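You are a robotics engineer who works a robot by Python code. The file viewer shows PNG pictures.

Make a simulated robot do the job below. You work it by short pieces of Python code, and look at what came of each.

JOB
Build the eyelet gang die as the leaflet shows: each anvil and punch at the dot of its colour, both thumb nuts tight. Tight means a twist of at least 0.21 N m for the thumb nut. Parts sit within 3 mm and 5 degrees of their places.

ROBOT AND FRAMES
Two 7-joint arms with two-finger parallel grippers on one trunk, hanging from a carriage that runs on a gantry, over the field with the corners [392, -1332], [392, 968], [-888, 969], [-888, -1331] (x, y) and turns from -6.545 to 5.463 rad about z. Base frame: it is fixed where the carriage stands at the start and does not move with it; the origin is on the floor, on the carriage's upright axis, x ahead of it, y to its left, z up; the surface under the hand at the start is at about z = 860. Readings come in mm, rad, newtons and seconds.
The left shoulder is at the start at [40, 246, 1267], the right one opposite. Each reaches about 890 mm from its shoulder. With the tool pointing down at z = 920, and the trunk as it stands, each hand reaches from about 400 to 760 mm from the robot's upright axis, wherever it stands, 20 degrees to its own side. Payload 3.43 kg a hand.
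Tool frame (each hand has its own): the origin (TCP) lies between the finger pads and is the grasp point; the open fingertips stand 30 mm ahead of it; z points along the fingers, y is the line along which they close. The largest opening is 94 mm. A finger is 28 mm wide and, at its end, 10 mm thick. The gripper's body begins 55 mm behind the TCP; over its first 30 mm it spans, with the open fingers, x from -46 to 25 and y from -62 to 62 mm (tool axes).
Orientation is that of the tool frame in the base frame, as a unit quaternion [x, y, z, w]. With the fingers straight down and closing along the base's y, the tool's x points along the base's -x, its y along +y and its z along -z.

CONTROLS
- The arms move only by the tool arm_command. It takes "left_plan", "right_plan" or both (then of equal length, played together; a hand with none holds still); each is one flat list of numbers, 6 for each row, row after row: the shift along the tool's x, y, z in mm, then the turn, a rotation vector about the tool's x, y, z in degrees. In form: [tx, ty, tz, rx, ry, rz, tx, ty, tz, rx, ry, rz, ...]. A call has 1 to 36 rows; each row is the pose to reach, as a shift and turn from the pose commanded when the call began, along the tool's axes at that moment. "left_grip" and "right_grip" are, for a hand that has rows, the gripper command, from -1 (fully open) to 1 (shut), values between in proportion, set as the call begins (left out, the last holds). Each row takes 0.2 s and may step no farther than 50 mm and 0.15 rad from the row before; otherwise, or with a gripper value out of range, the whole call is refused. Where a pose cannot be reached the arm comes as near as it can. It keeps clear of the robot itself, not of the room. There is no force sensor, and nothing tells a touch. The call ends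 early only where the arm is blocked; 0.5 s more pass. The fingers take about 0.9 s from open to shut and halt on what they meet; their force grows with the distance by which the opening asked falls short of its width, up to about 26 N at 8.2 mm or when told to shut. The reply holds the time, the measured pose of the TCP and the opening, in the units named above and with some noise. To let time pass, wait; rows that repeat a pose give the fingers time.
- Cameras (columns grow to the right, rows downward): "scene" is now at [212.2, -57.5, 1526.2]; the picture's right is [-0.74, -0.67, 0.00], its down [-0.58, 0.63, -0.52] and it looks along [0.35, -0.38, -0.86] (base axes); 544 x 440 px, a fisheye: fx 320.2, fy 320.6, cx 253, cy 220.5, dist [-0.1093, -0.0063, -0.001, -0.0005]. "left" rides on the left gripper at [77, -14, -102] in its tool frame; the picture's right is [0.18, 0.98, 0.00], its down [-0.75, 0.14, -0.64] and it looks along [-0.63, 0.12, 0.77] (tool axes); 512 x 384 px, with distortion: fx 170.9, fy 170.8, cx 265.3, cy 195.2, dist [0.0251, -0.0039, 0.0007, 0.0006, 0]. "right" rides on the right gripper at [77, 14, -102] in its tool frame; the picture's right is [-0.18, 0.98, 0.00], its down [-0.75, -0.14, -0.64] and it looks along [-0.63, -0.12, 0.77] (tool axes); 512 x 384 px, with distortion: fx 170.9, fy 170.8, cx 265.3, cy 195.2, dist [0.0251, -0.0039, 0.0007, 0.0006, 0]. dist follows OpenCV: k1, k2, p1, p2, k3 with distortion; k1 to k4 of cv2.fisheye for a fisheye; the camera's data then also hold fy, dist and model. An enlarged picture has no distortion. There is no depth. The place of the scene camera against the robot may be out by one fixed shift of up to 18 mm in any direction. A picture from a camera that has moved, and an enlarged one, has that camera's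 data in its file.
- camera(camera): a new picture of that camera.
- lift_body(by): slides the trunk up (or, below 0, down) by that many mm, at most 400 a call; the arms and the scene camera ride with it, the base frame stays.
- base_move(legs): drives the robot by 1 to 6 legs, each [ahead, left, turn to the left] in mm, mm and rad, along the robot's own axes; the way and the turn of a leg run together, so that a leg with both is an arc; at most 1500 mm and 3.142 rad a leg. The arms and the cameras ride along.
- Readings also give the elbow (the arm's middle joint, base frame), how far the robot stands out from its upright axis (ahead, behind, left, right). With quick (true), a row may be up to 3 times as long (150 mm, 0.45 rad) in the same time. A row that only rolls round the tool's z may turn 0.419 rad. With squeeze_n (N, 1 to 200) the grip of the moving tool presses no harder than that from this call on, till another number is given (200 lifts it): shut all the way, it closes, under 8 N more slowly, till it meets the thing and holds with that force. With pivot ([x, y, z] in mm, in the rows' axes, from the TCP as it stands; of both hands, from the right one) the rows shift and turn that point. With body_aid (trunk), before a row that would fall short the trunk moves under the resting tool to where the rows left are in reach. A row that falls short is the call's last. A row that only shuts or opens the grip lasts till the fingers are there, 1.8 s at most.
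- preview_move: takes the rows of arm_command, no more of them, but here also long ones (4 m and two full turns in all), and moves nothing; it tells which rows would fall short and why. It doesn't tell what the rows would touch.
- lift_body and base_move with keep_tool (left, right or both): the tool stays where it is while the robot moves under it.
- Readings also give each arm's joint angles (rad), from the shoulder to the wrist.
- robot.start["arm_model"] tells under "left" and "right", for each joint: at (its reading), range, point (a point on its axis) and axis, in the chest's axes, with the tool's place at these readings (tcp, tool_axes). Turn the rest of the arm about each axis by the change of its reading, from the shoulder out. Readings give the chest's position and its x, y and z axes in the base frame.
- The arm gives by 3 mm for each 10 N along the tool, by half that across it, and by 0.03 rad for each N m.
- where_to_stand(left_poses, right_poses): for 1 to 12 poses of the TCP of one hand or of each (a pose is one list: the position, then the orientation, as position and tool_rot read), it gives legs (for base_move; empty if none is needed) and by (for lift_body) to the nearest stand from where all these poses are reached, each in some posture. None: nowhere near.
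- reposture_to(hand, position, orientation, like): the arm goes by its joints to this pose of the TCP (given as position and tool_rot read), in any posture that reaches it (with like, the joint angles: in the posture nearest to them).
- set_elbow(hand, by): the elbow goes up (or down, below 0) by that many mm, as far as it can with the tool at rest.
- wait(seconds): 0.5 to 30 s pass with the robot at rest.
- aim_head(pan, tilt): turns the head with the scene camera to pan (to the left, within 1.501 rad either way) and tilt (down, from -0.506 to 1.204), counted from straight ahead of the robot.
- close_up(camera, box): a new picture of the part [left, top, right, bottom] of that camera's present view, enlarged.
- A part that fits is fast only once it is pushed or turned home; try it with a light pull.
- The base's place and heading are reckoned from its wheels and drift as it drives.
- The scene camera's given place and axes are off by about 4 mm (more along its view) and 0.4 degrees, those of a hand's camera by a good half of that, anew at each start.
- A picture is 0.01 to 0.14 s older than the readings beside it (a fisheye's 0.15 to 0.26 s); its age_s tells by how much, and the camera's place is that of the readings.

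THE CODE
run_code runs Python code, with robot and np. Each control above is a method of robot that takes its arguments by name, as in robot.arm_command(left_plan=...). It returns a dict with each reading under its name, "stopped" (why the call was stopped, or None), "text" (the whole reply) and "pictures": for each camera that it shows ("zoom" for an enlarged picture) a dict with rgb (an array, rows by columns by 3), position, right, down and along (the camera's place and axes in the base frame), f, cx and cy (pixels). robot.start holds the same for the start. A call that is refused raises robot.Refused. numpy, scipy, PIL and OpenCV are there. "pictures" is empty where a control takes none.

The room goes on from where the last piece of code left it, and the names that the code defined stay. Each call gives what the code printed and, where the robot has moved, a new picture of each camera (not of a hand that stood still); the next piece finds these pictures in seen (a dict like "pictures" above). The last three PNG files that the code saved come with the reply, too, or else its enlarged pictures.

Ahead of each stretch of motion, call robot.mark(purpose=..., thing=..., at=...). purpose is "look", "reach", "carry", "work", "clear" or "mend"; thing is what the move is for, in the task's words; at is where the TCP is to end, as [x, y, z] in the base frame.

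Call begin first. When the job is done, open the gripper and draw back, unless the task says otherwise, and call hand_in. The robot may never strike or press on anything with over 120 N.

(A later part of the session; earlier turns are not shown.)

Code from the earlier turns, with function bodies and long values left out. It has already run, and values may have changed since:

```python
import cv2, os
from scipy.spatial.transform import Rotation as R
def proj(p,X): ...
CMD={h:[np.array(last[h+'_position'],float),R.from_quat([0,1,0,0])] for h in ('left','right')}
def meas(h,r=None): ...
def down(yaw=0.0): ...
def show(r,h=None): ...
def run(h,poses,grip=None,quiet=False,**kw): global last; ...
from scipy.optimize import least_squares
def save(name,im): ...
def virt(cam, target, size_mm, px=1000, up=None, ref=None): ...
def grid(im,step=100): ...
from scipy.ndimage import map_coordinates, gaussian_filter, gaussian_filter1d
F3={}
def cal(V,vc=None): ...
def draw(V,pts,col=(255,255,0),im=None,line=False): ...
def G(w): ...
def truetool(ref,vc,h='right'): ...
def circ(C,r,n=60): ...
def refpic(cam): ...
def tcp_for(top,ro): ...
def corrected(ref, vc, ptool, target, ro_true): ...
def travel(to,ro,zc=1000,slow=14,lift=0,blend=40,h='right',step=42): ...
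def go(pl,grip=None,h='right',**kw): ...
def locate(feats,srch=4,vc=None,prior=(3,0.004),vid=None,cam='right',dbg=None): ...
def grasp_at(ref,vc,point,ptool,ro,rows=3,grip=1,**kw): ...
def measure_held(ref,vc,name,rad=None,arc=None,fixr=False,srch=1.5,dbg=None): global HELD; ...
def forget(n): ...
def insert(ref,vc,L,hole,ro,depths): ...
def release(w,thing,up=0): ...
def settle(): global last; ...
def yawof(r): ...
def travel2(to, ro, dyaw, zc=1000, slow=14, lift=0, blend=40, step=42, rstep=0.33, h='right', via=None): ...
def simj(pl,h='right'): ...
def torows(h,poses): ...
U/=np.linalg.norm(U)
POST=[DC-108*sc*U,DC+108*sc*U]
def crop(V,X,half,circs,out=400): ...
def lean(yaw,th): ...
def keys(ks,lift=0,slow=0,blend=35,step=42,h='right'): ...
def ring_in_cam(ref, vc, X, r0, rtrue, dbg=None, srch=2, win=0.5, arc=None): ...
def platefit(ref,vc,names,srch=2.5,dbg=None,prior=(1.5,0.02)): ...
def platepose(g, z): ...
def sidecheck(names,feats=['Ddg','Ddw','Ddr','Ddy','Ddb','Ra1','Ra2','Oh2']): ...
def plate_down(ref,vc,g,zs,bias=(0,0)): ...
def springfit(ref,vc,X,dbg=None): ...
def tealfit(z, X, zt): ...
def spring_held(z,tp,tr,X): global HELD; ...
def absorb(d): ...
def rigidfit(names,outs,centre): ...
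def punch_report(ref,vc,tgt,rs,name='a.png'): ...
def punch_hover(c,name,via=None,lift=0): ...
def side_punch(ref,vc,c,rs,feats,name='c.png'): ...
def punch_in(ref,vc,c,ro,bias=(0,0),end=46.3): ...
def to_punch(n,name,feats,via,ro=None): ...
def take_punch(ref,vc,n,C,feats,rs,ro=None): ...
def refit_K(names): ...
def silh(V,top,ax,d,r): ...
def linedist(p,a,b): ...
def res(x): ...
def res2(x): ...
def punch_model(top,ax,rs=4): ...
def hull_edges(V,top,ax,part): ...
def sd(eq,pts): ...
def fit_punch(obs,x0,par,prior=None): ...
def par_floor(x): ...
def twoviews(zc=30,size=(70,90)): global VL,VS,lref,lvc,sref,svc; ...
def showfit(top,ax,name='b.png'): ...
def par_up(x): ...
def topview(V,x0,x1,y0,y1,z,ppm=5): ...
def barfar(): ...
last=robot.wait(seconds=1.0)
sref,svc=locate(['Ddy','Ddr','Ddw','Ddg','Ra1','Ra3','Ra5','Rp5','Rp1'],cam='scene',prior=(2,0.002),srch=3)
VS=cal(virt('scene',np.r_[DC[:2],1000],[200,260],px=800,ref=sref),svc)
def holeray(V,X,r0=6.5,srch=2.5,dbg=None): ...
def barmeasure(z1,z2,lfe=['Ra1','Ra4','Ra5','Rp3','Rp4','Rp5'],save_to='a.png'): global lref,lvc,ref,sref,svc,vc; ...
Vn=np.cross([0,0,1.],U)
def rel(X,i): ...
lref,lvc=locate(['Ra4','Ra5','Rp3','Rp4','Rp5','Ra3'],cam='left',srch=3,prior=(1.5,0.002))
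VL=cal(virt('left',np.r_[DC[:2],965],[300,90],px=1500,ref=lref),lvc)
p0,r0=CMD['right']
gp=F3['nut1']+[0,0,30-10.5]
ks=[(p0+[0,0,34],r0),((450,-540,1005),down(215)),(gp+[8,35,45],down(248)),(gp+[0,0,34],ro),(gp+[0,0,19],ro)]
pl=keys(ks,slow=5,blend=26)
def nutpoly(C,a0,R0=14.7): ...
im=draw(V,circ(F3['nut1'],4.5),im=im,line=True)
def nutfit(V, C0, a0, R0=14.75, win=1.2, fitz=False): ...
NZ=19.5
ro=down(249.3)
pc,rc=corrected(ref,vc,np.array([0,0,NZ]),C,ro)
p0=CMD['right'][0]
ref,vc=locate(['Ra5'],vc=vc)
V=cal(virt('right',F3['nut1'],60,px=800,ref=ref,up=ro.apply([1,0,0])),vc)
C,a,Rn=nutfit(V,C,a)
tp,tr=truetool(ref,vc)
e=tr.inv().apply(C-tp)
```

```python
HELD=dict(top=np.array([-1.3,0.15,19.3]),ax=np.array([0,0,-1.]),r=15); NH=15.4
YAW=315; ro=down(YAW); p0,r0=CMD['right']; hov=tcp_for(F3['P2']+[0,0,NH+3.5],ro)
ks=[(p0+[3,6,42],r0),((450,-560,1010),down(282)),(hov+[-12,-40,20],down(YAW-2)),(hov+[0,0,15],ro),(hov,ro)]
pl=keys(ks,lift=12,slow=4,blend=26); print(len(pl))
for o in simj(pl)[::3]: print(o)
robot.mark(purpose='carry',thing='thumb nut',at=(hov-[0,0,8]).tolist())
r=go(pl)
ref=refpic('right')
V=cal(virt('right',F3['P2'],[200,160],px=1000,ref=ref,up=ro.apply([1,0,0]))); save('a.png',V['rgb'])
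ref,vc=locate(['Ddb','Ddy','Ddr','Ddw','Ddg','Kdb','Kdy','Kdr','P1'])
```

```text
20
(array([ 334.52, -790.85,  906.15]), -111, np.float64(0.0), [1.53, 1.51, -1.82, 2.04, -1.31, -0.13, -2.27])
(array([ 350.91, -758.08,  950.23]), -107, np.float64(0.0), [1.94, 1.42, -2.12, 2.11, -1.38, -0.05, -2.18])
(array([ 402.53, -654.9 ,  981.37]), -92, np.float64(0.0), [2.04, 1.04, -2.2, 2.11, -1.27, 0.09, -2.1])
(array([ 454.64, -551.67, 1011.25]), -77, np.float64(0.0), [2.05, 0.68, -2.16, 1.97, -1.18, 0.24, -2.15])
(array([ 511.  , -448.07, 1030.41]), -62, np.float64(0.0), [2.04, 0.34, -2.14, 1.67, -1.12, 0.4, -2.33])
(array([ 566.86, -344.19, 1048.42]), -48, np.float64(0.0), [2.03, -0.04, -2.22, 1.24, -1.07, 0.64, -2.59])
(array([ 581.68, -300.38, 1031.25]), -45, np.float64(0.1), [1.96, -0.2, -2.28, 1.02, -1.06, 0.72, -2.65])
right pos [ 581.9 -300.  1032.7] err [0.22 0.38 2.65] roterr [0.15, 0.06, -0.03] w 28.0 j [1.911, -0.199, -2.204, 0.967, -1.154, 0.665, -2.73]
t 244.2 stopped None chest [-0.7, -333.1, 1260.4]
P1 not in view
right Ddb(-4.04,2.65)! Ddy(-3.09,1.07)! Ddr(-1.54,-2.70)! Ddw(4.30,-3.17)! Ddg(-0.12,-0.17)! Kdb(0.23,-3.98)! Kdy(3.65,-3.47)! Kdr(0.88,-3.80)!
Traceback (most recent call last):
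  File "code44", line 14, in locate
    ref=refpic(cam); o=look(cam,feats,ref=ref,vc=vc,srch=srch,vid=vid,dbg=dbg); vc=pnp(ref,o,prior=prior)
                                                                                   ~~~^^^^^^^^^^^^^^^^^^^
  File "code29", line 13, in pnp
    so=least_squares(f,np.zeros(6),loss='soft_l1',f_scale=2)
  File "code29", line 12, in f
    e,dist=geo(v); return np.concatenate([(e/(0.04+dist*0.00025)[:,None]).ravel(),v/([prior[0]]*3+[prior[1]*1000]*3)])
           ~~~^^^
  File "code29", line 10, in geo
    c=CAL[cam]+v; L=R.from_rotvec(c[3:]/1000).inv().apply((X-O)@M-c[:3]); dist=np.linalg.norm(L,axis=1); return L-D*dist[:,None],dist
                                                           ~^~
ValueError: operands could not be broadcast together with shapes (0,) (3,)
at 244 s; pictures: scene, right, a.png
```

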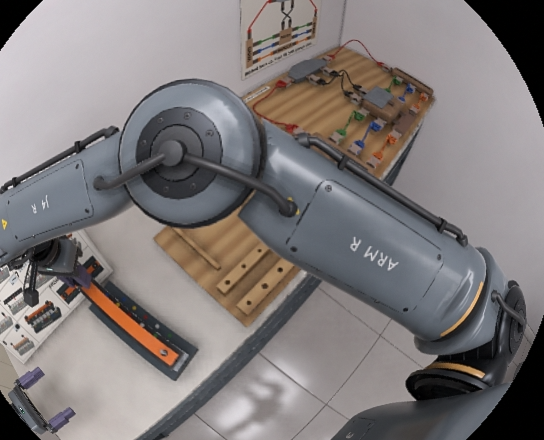

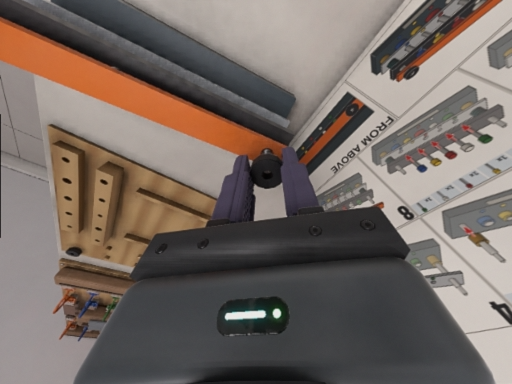

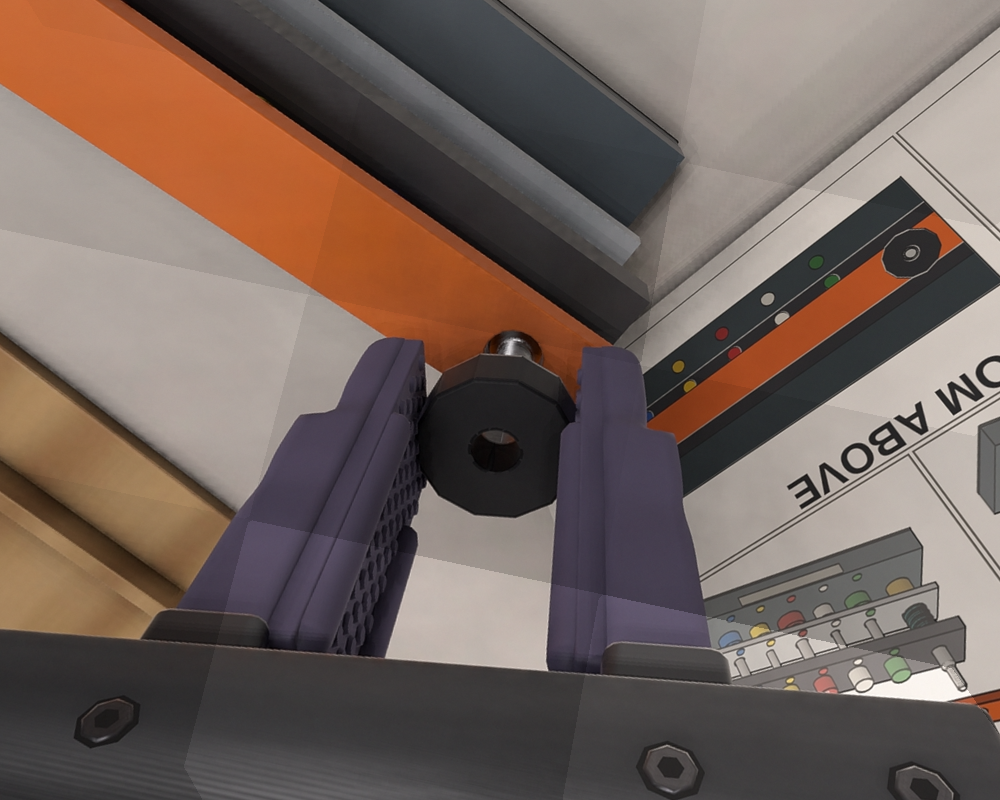

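```python
def postviews(i,zc=993,size=60,px=640,name='a.png',right=True):
    global sref,svc,lref,lvc,VS,VL,VR,ref
    X=np.r_[POST[i][:2],zc]
    sref,svc=locate(['Ddb','Ddy','Ddr','Ddw','Ddg','Ra1','Ra2','Ra3','Rp1','Rp2'],cam='scene',prior=(2,0.002),srch=3)
    lref=refpic('left'); ref=refpic('right')
    VS=cal(virt('scene',X,size,px=px,ref=sref),svc); VL=cal(virt('left',X,size,px=px,ref=lref),lvc); ims=[]
    Vs=[VS,VL]
    if right: VR=cal(virt('right',X,size,px=px,ref=ref,up=CMD['right'][1].apply([1,0,0]))); Vs.append(VR)
    for V in Vs:
        im=draw(V,circ(np.r_[X[:2],991.85],3),line=True); im=draw(V,circ(np.r_[X[:2],975.3],6.5),im=im,line=True,col=(0,255,255))
        ims.append(grid(im))
    save(name,np.hstack(ims))
postviews(1)
```

```text
scene Ddb(0.22,1.17) Ddy(0.17,1.16) Ddr(0.17,1.17) Ddw(0.19,1.20) Ddg(0.29,1.15) Ra1(-0.16,0.57) Ra2(-0.17,0.63) Ra3(-0.16,0.69) Rp1(-0.17,0.52) Rp2(-0.28,0.57)
 pnp scene 10 rms 0.16 [ 0.05  0.43  1.58  1.    0.35 -0.33]
at 244 s; pictures: a.png
```

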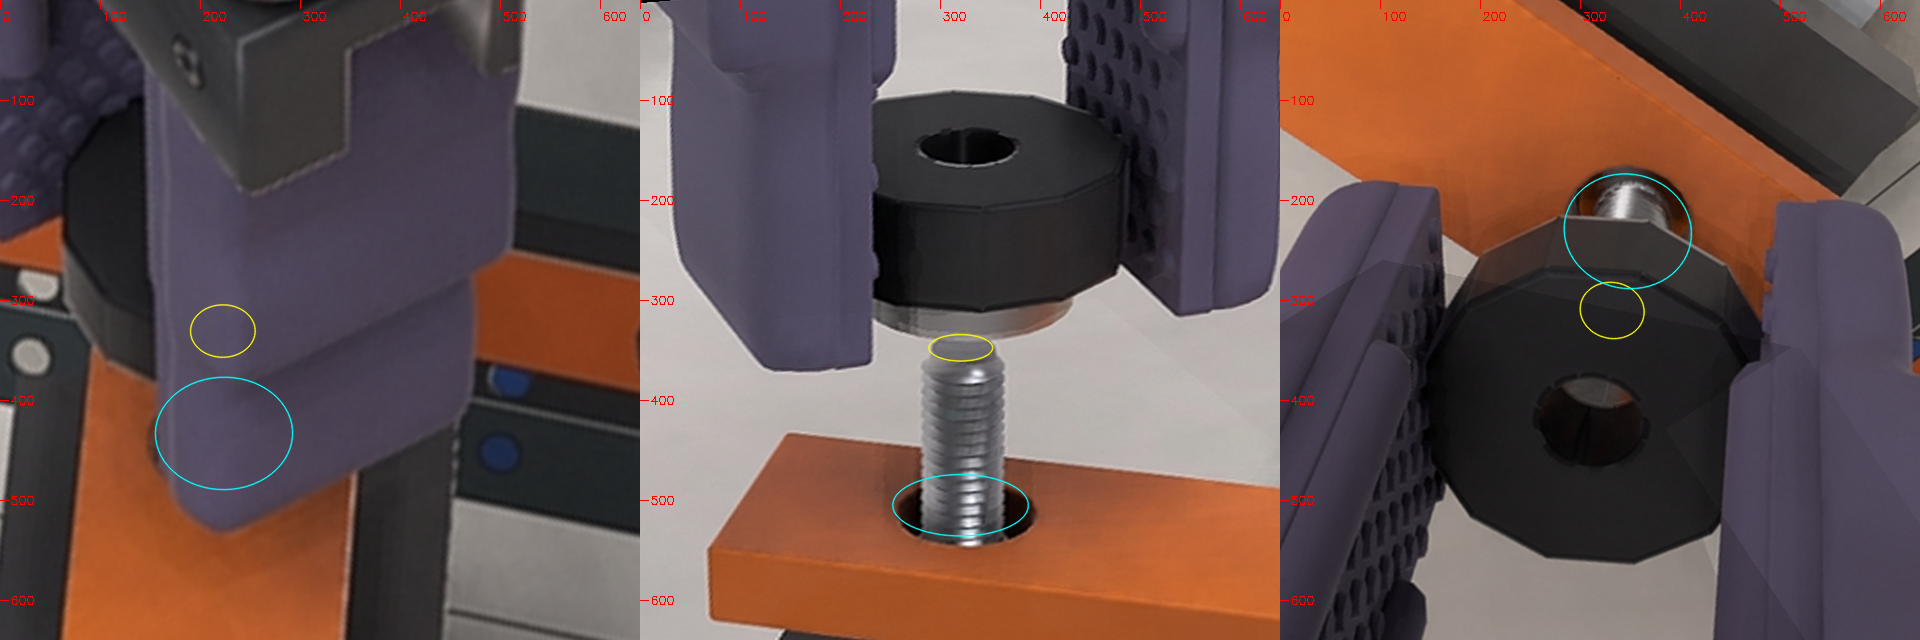

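```python
pc,rc=CMD['right']; pc=pc+0.35*U
r=go([(pc-[0,0,d],rc) for d in (2.5,5,7,9,10)])
postviews(1)
```

```text
right pos [ 583.6 -300.1 1019.4] err [ 1.58  0.22 -0.65] roterr [-0.0, -0.0, -0.03] w 28.0 j [1.89, -0.201, -2.211, 0.963, -1.14, 0.649, -2.726]
t 245.5 stopped None chest [-0.7, -333.0, 1260.4]
scene Ddb(0.29,1.09) Ddy(0.20,1.10) Ddr(0.20,1.13) Ddw(0.24,1.15) Ddg(0.19,1.11) Ra1(-0.18,0.57) Ra2(-0.20,0.65) Ra3(-0.18,0.68) Rp1(-0.20,0.50) Rp2(-0.31,0.54)
 pnp scene 10 rms 0.14 [-0.06  0.35  1.55  0.91  0.42 -0.58]
at 246 s; pictures: scene, right, a.png
```

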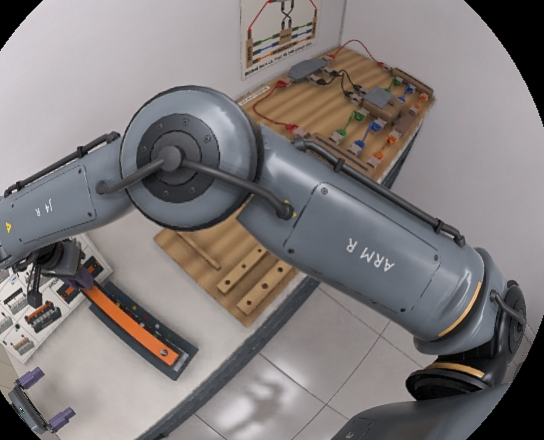

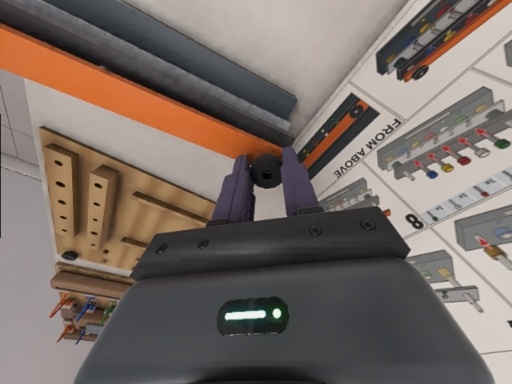

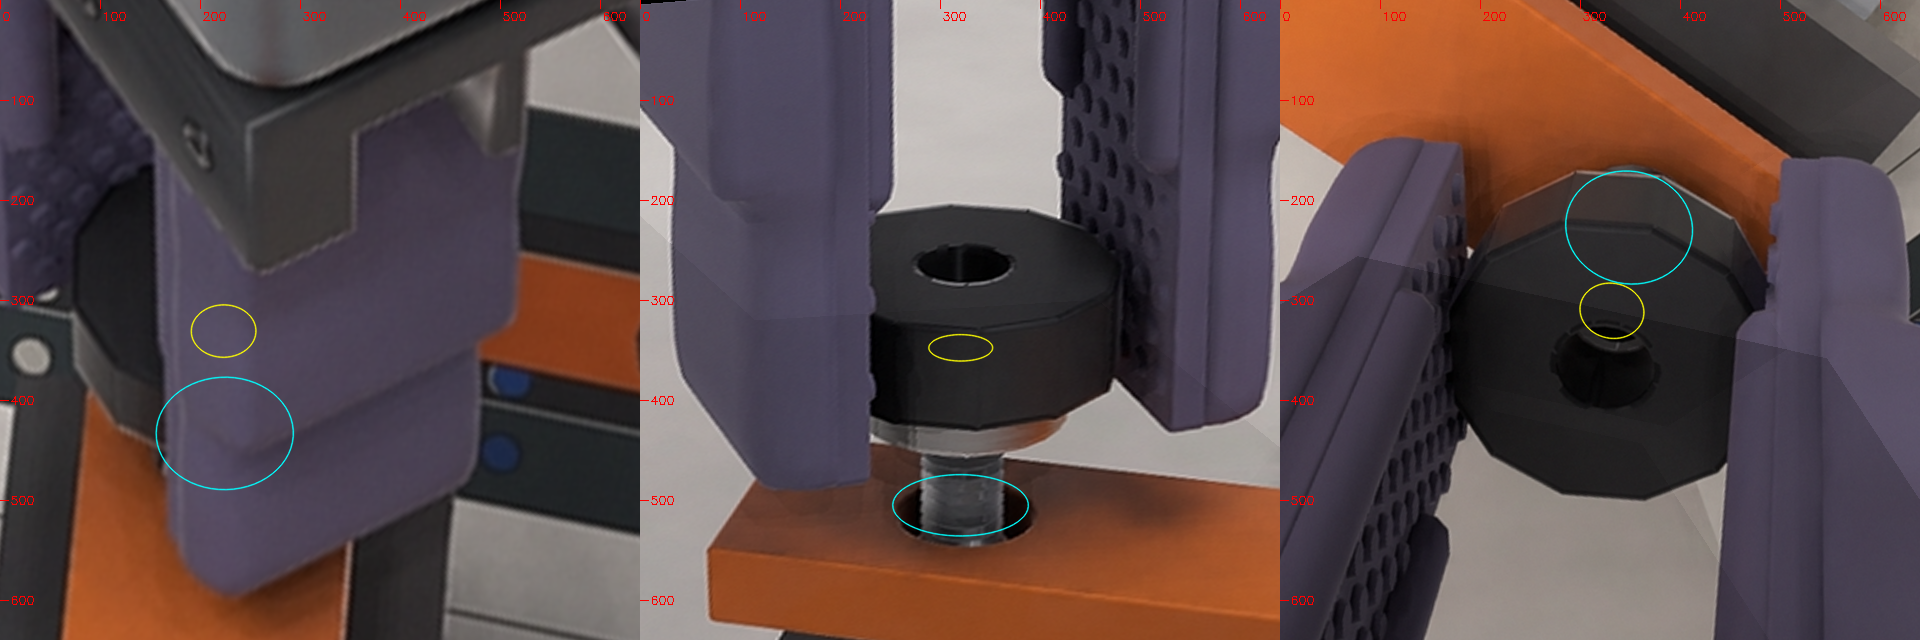

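```python
pc,rc=CMD['right']
r=go([(pc-[0,0,d],rc) for d in (2,4,6,7)])
postviews(1)
```

```text
right pos [ 582.3 -300.4 1014.9] err [ 0.28 -0.08  1.85] roterr [0.15, 0.06, -0.03] w 27.2 j [1.881, -0.202, -2.215, 0.958, -1.133, 0.648, -2.726]
t 246.5 stopped None chest [-0.8, -332.9, 1260.5]
scene Ddb(0.54,1.46) Ddy(0.47,1.42) Ddr(0.46,1.44) Ddw(0.49,1.45) Ddg(0.39,1.40) Ra1(-0.06,0.74) Ra2(-0.05,0.81) Ra3(-0.07,0.86) Rp1(-0.07,0.70) Rp2(-0.15,0.70)
 pnp scene 10 rms 0.16 [ 0.01  0.49  1.95  1.05  0.61 -0.73]
at 247 s; pictures: scene, right, a.png
```

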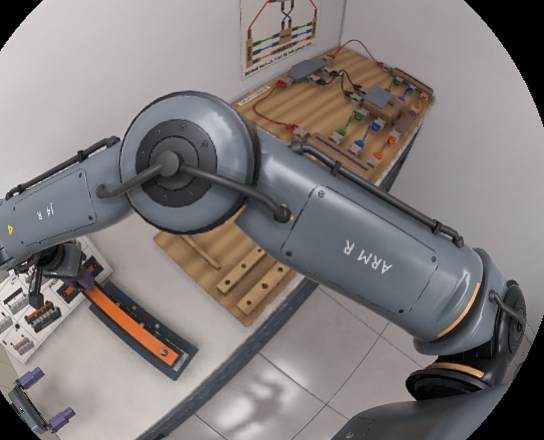

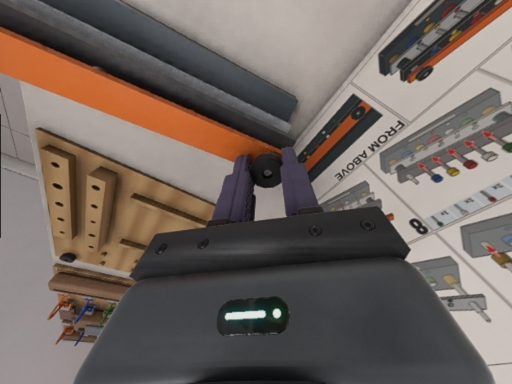

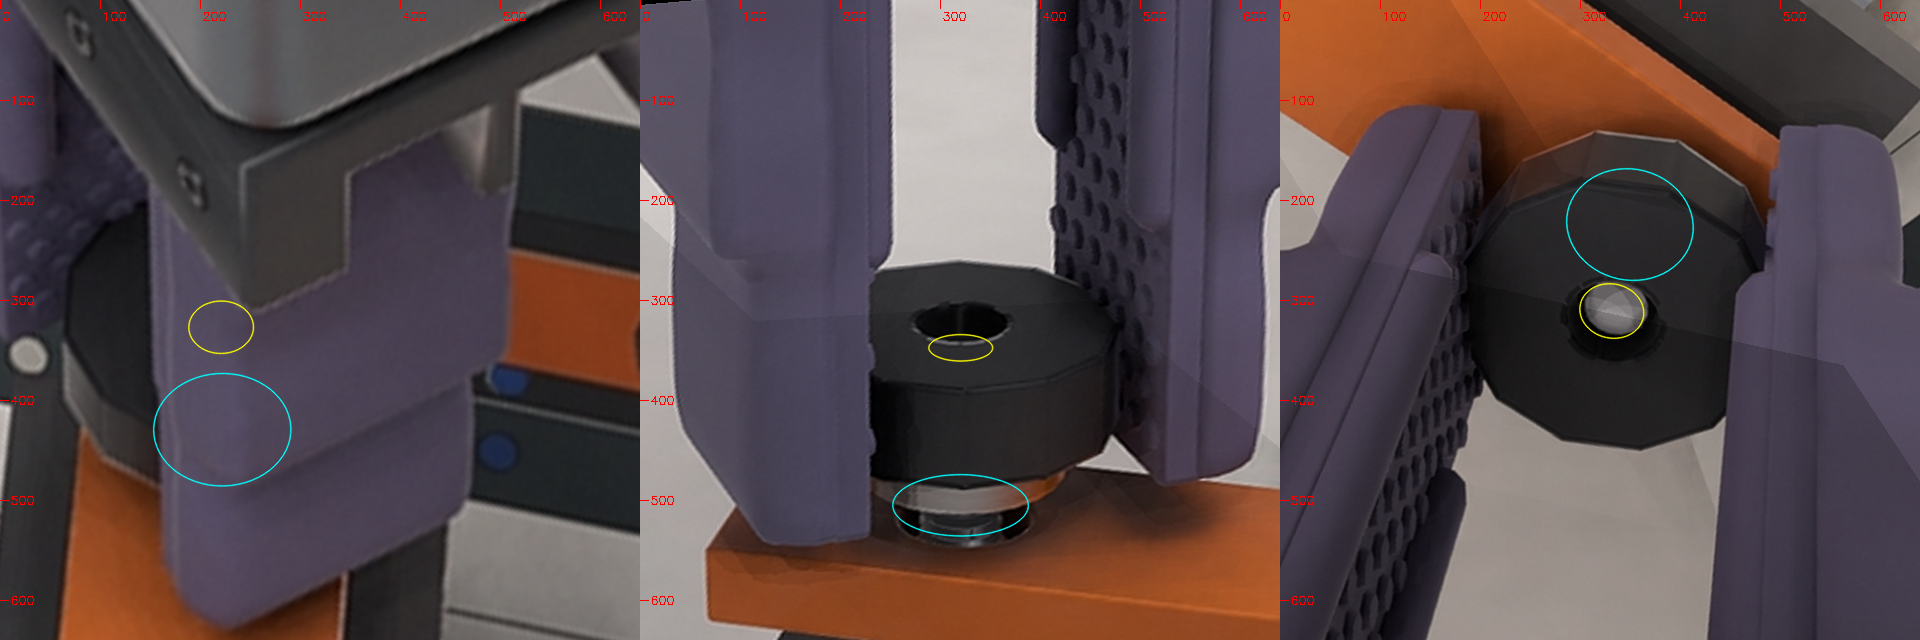

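```python
pc,rc=CMD['right']
r=go([(pc-[0,0,d],rc) for d in (1.5,3)])
postviews(1)
```

```text
right pos [ 582.3 -300.4 1014.8] err [ 0.28 -0.08  4.75] roterr [0.19, 0.17, -0.03] w 27.2 j [1.88, -0.201, -2.215, 0.96, -1.133, 0.646, -2.724]
t 247.1 stopped None chest [-0.4, -332.1, 1262.5]
scene Ddb(0.61,0.79) Ddy(0.55,0.80) Ddr(0.50,0.78) Ddw(0.54,0.81) Ddg(0.61,0.73) Ra1(0.10,0.15) Ra2(0.10,0.19) Ra3(0.08,0.26) Rp1(0.09,0.11) Rp2(0.02,0.10)
 pnp scene 10 rms 0.16 [-0.1   0.77  1.55  0.8   0.39 -0.56]
at 247 s; pictures: scene, a.png
```

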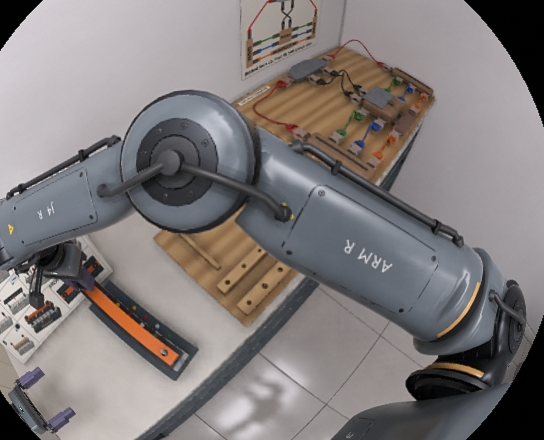

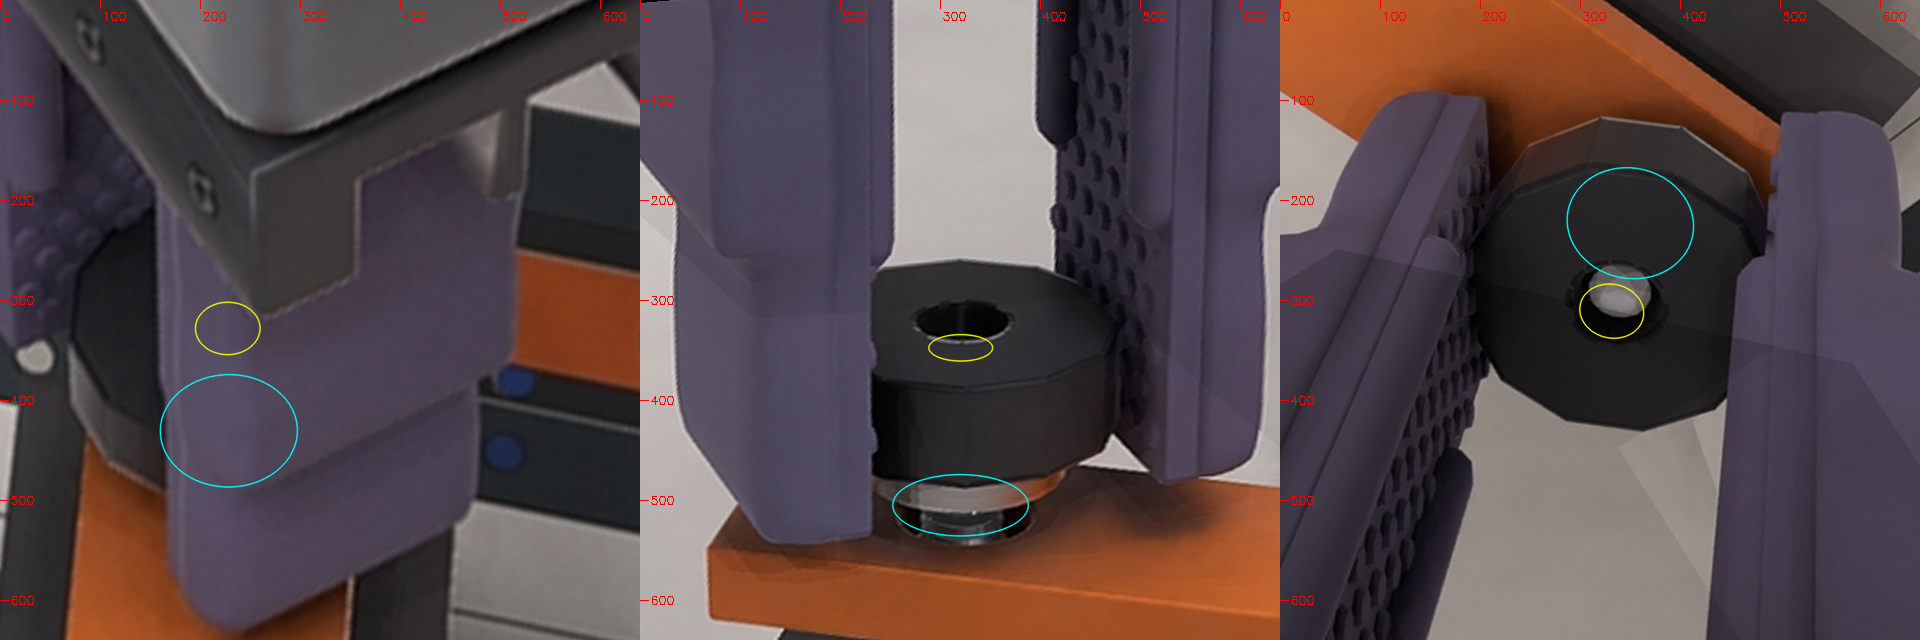

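```python
def roll_rows(deg,stepdeg=23,first=8):
    s=np.sign(deg); D=abs(deg); out=[min(first,D)]
    if D>first:
        n=int(np.ceil((D-first)/stepdeg+0.35)); w=np.ones(n); w[-1]=0.55 if n>1 else 1
        while (w/w.sum()*(D-first)).max()>stepdeg+0.9: n+=1; w=np.ones(n); w[-1]=0.55
        out+=list(first+np.cumsum(w)/w.sum()*(D-first))
    return [s*a for a in out]
def roll(angs,shift=(0,0,0),piv=None,pre=0,**kw):
    # clockwise (from above) angles in degrees about the tool's axis or a pivot; shift (base frame) is made in the first row
    global last
    pc,rc=CMD['right']; t=rc.inv().apply(shift); rows=[]
    for a in [0]*pre+list(angs): rows+=[float(t[0]),float(t[1]),float(t[2]),0.,0.,float(a)]
    if piv is not None: kw['pivot']=[float(x) for x in piv]
    r=robot.arm_command(right_plan=rows,**kw); last=r
    pv=np.zeros(3) if piv is None else np.array(piv,float); rn=rc*R.from_euler('z',angs[-1],degrees=True)
    CMD['right']=[pc+np.array(shift)+rc.apply(pv)-rn.apply(pv),rn]
    if r['stopped']: print('STOPPED',r['text']); CMD['right']=list(meas('right',r))
    show(r,'right'); print(' yaw',yawof(CMD['right'][1])%360); return r
robot.mark(purpose='work',thing='thumb nut',at=[582.5,-300.8,1011.])
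try: r=roll(roll_rows(135,16),shift=(0,0,1.5),piv=(-1.3,0.15,0))
except robot.Refused as e: print('refused',e)
postviews(1)
```

```text
right pos [ 584.  -300.9 1013.6] err [-0.35  0.08  2.05] roterr [-0.0, 0.11, 0.11] w 27.1 j [1.791, -0.197, -2.068, 0.848, -1.297, 0.517, -0.515]
t 249.5 stopped None chest [-1.5, -332.1, 1267.2]
 yaw 180.0
scene Ddb(0.99,1.06) Ddy(0.96,1.07) Ddr(0.90,1.06) Ddw(0.86,1.07) Ddg(0.81,1.02) Ra1(0.18,0.27) Ra2(0.15,0.22) Ra3(0.04,0.35)! Rp1(0.31,0.18) Rp2(0.28,0.18)
 pnp scene 9 rms 0.13 [ 0.21  0.93  2.53  0.64  0.03 -0.76]
at 249 s; pictures: scene, right, a.png
```

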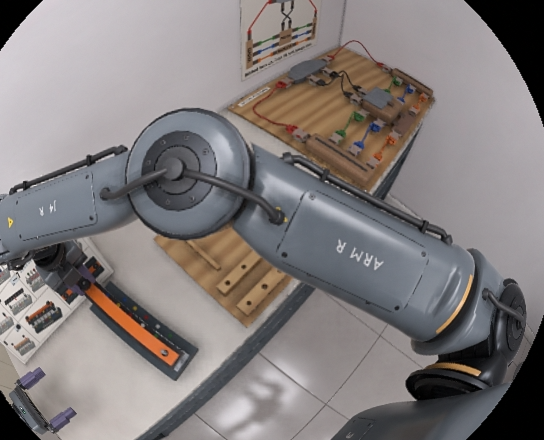

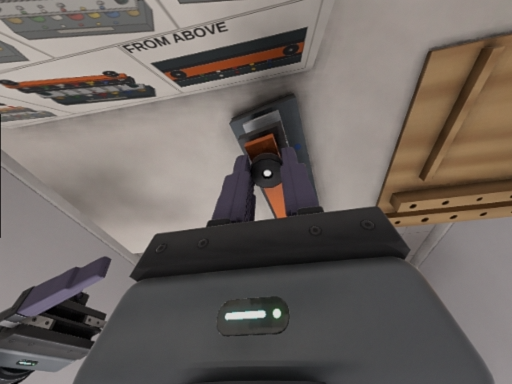

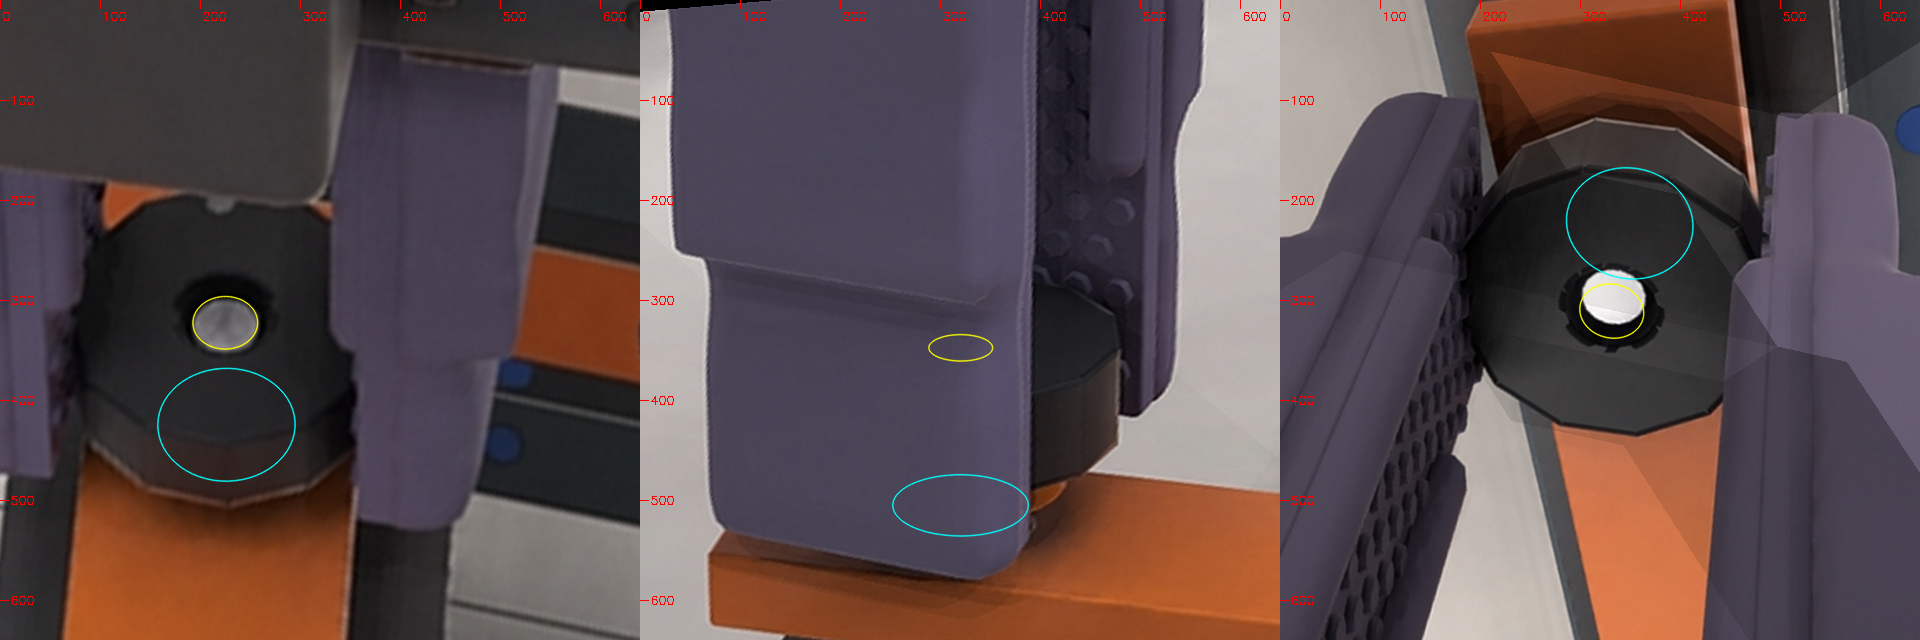

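```python
r=roll(roll_rows(180,23),shift=(0,0,-0.5),piv=(-1.3,0.15,0))
postviews(1)
```

```text
right pos [ 581.2 -300.2 1015. ] err [-0.55  1.08  3.95] roterr [0.0, 0.0, 0.23] w 27.1 j [1.789, -0.185, -2.044, 0.862, -1.311, 0.494, 2.625]
t 251.6 stopped None chest [-0.9, -333.0, 1265.2]
 yaw 7.016709298534876e-15
scene Ddb(0.94,0.98) Ddy(0.88,1.01) Ddr(0.81,1.03) Ddw(0.77,1.03) Ddg(0.80,0.99) Ra1(-0.04,0.18) Ra2(-0.05,0.06) Ra3(-0.05,-0.07) Rp1(0.19,0.10) Rp2(0.22,0.06)
 pnp scene 10 rms 0.14 [ 0.15  1.    2.77  0.69 -0.16 -0.86]
at 252 s; pictures: scene, right, a.png
```

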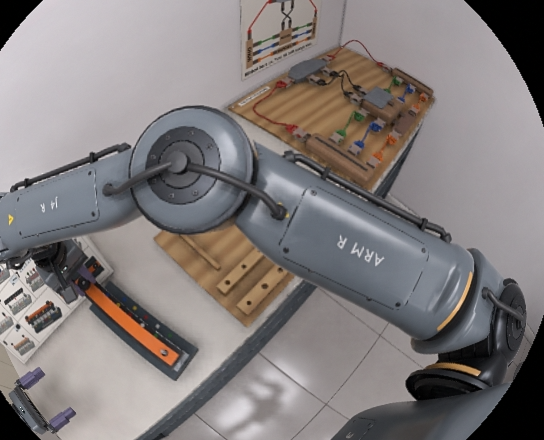

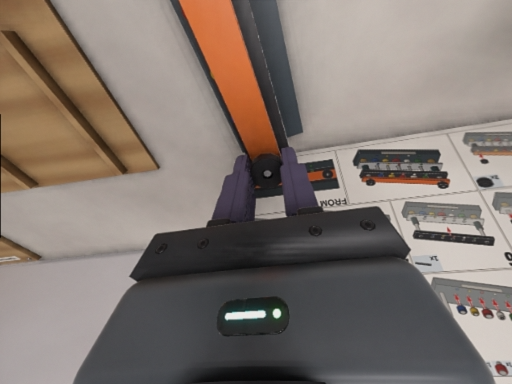

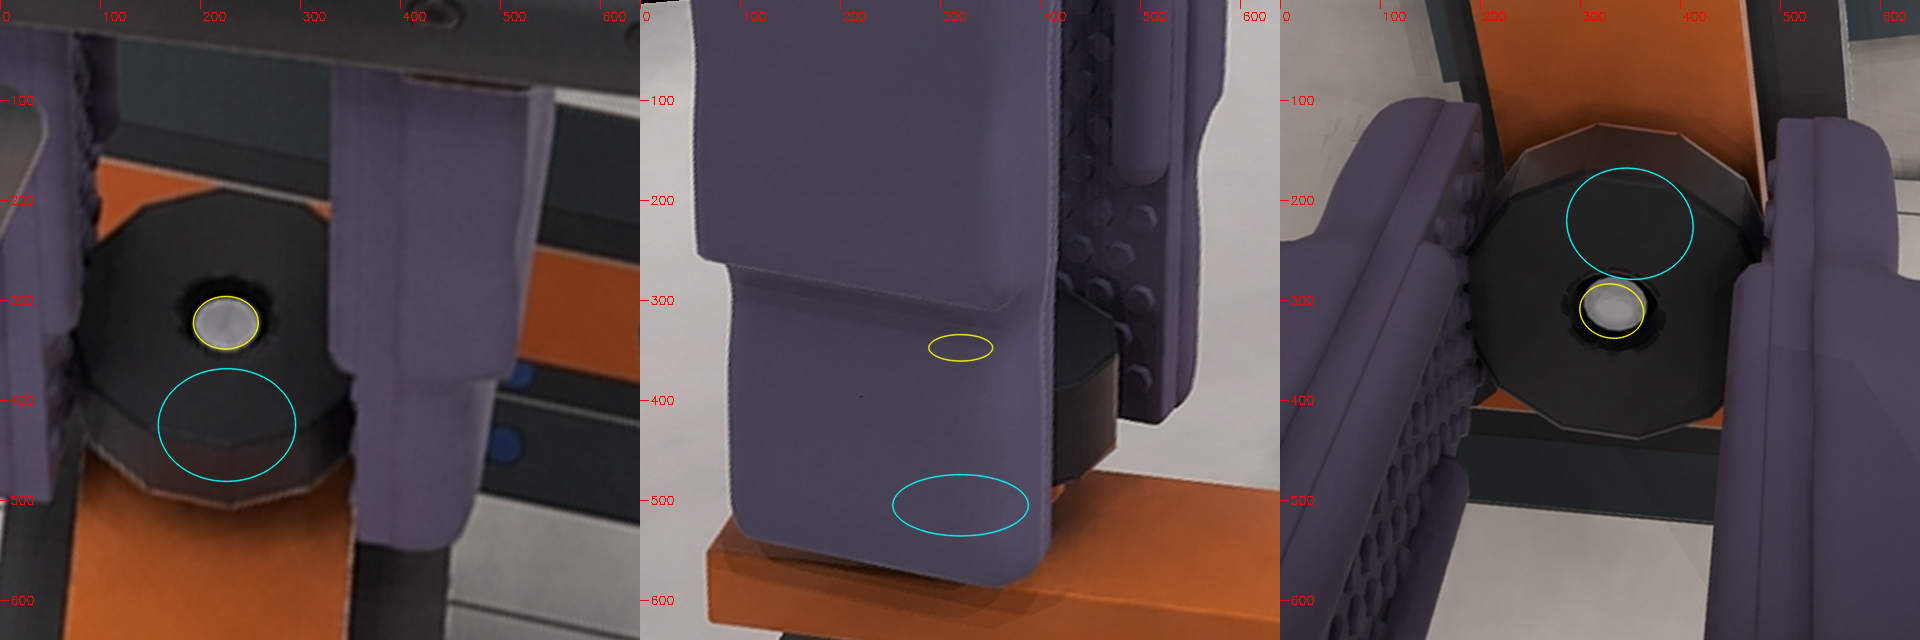

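```python
AX=np.array([582.85,-300.75])
def rewind(deg=315,z=None,w=37):
    pc,rc=CMD['right']; sh=np.r_[AX-pc[:2],0 if z is None else z-pc[2]]
    return roll(roll_rows(-deg,23.0,first=6),shift=sh,pre=1,right_grip=G(w))
def stroke(deg=315,**kw):
    return roll(roll_rows(deg,23.0,first=10),pre=1,right_grip=1.0,**kw)
r=rewind(315,z=1011.5)
postviews(1,name='a.png')
```

```text
right pos [ 583.2 -301.  1012.2] err [ 0.35 -0.25  0.7 ] roterr [0.12, -0.3, -0.18] w 36.8 j [1.932, -0.22, -2.332, 1.021, -0.979, 0.716, -2.606]
t 255.4 stopped None chest [-1.5, -333.5, 1264.2]
 yaw 315.0
scene Ddb(0.43,0.81) Ddy(0.37,0.83) Ddr(0.34,0.81) Ddw(0.36,0.85) Ddg(0.56,0.83) Ra1(-0.02,0.23) Ra2(-0.03,0.29) Ra3(-0.02,0.33) Rp1(-0.06,0.16) Rp2(-0.11,0.21)
 pnp scene 10 rms 0.17 [-0.02  0.66  1.49  0.86  0.23 -0.5 ]
at 255 s; pictures: scene, right, a.png
```

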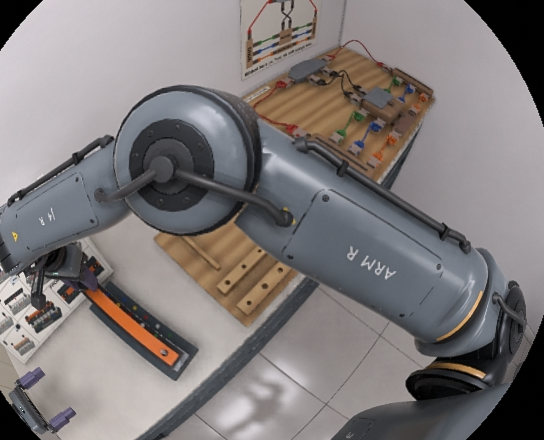

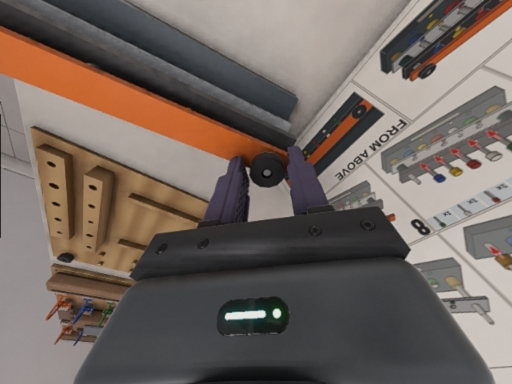

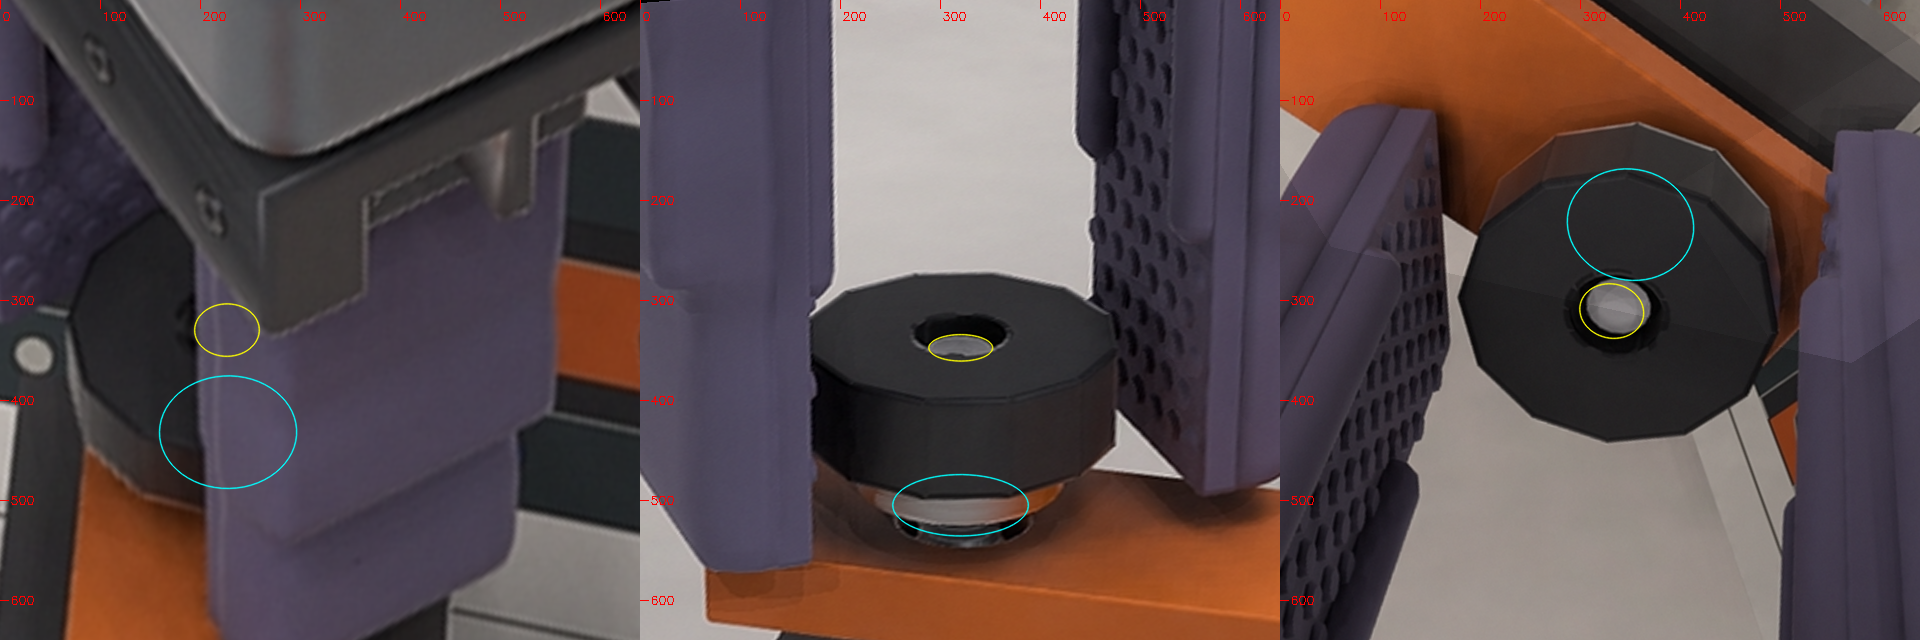

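```python
def nutang():
    # angle of the nut's corners in the hand and its height, from the hand camera
    global ref
    ref=refpic('right'); tp,tr=truetool(ref,None); X=np.r_[POST[PI][:2],NTOP]
    V=cal(virt('right',X,50,px=600,ref=ref,up=tr.apply([1,0,0]))); return V
PI=1; NTOP=993
def quick_l(name=None):
    lref=refpic('left'); X=np.r_[POST[PI][:2],985]; return cal(virt('left',X,60,px=600,ref=lref),lvc)['rgb']
ims=[]
r=stroke(315); ims.append(nutang()['rgb'])
r=rewind(315,z=1010.7); ims.append(quick_l())
r=stroke(315); ims.append(nutang()['rgb'])
r=rewind(315,z=1010.0); ims.append(quick_l())
save('a.png',np.vstack([np.hstack(ims[:2]),np.hstack(ims[2:])]))
```

```text
right pos [ 583.1 -301.8 1011.3] err [ 0.25 -1.05 -0.2 ] roterr [0.23, 0.11, -0.34] w 27.3 j [1.785, -0.183, -2.037, 0.855, -1.316, 0.49, 2.625]
t 259.5 stopped None chest [-0.5, -332.1, 1261.2]
 yaw 0.0
right pos [ 583.3 -299.8 1010. ] err [ 0.45  0.95 -0.7 ] roterr [0.02, -0.26, 0.08] w 37.3 j [1.934, -0.223, -2.34, 1.025, -0.969, 0.719, -2.597]
t 263.5 stopped None chest [0.2, -333.6, 1261.5]
 yaw 315.0
right pos [ 582.8 -300.4 1008. ] err [-0.05  0.35 -2.7 ] roterr [0.23, -0.11, -0.11] w 27.2 j [1.768, -0.183, -2.018, 0.846, -1.325, 0.463, 2.613]
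t 267.5 stopped None chest [-1.3, -332.8, 1264.7]
 yaw 0.0
right pos [ 582.9 -302.2 1008.7] err [ 0.05 -1.45 -1.3 ] roterr [0.02, -0.26, 0.33] w 37.1 j [1.93, -0.222, -2.335, 1.025, -0.976, 0.716, -2.608]
t 271.5 stopped None chest [-0.6, -332.8, 1262.1]
 yaw 315.0
at 272 s; pictures: scene, a.png
```

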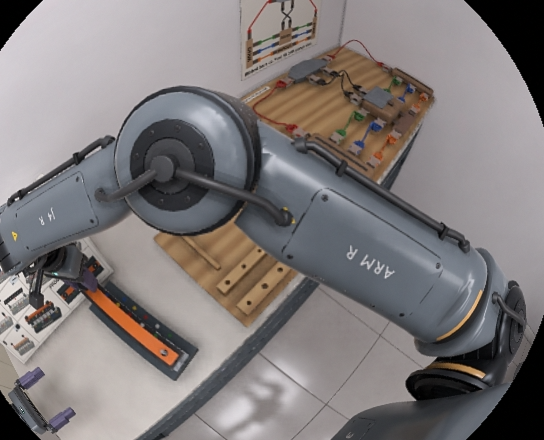

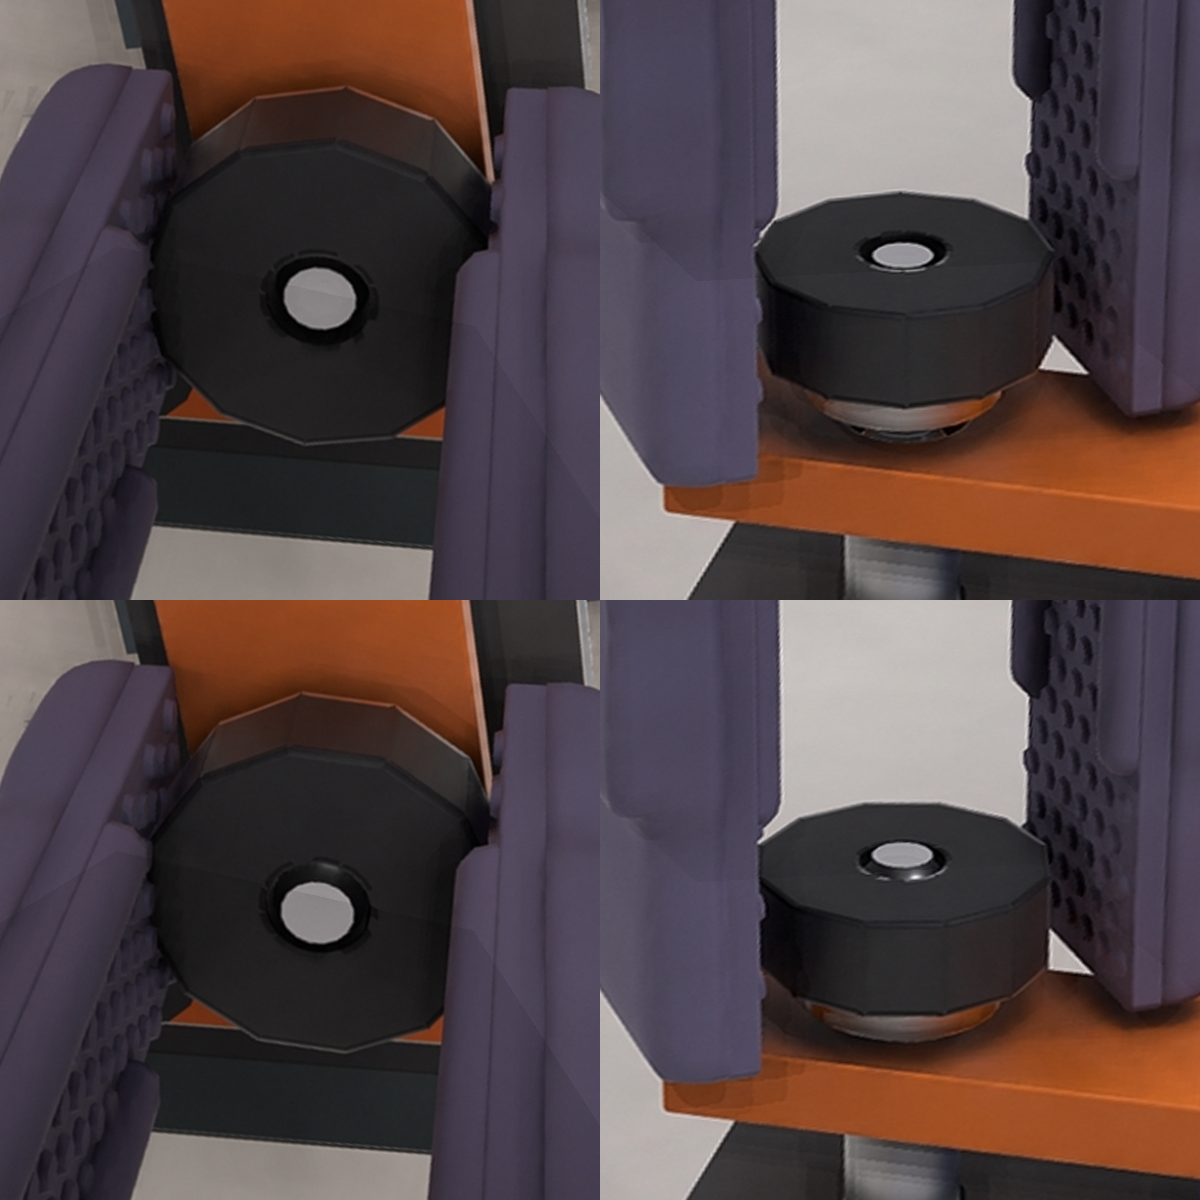

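```python
lref=refpic('left'); X=np.r_[POST[1][:2],982]
VG=cal(virt('left',X,44,px=880,ref=lref),lvc); im=None
P=POST[1][:2]
for z,r_,c in ((991.85,3,(255,255,0)),(991.1,14.7,(0,255,255)),(980.1,14.7,(0,255,255)),(975.1,10,(255,0,255))):
    im=draw(VG,circ(np.r_[P,z],r_),im=im,line=True,col=c)
for z in (975.3,967.3): im=draw(VG,np.array([np.r_[P,z]+13*Vn+s*U for s in (-25,22)]),im=im,line=True,col=(0,255,0))
save('a.png',np.hstack([grid(np.clip(VG['rgb']*1.5,0,255).astype(np.uint8)),im]))
```

```text
at 272 s; pictures: a.png
```

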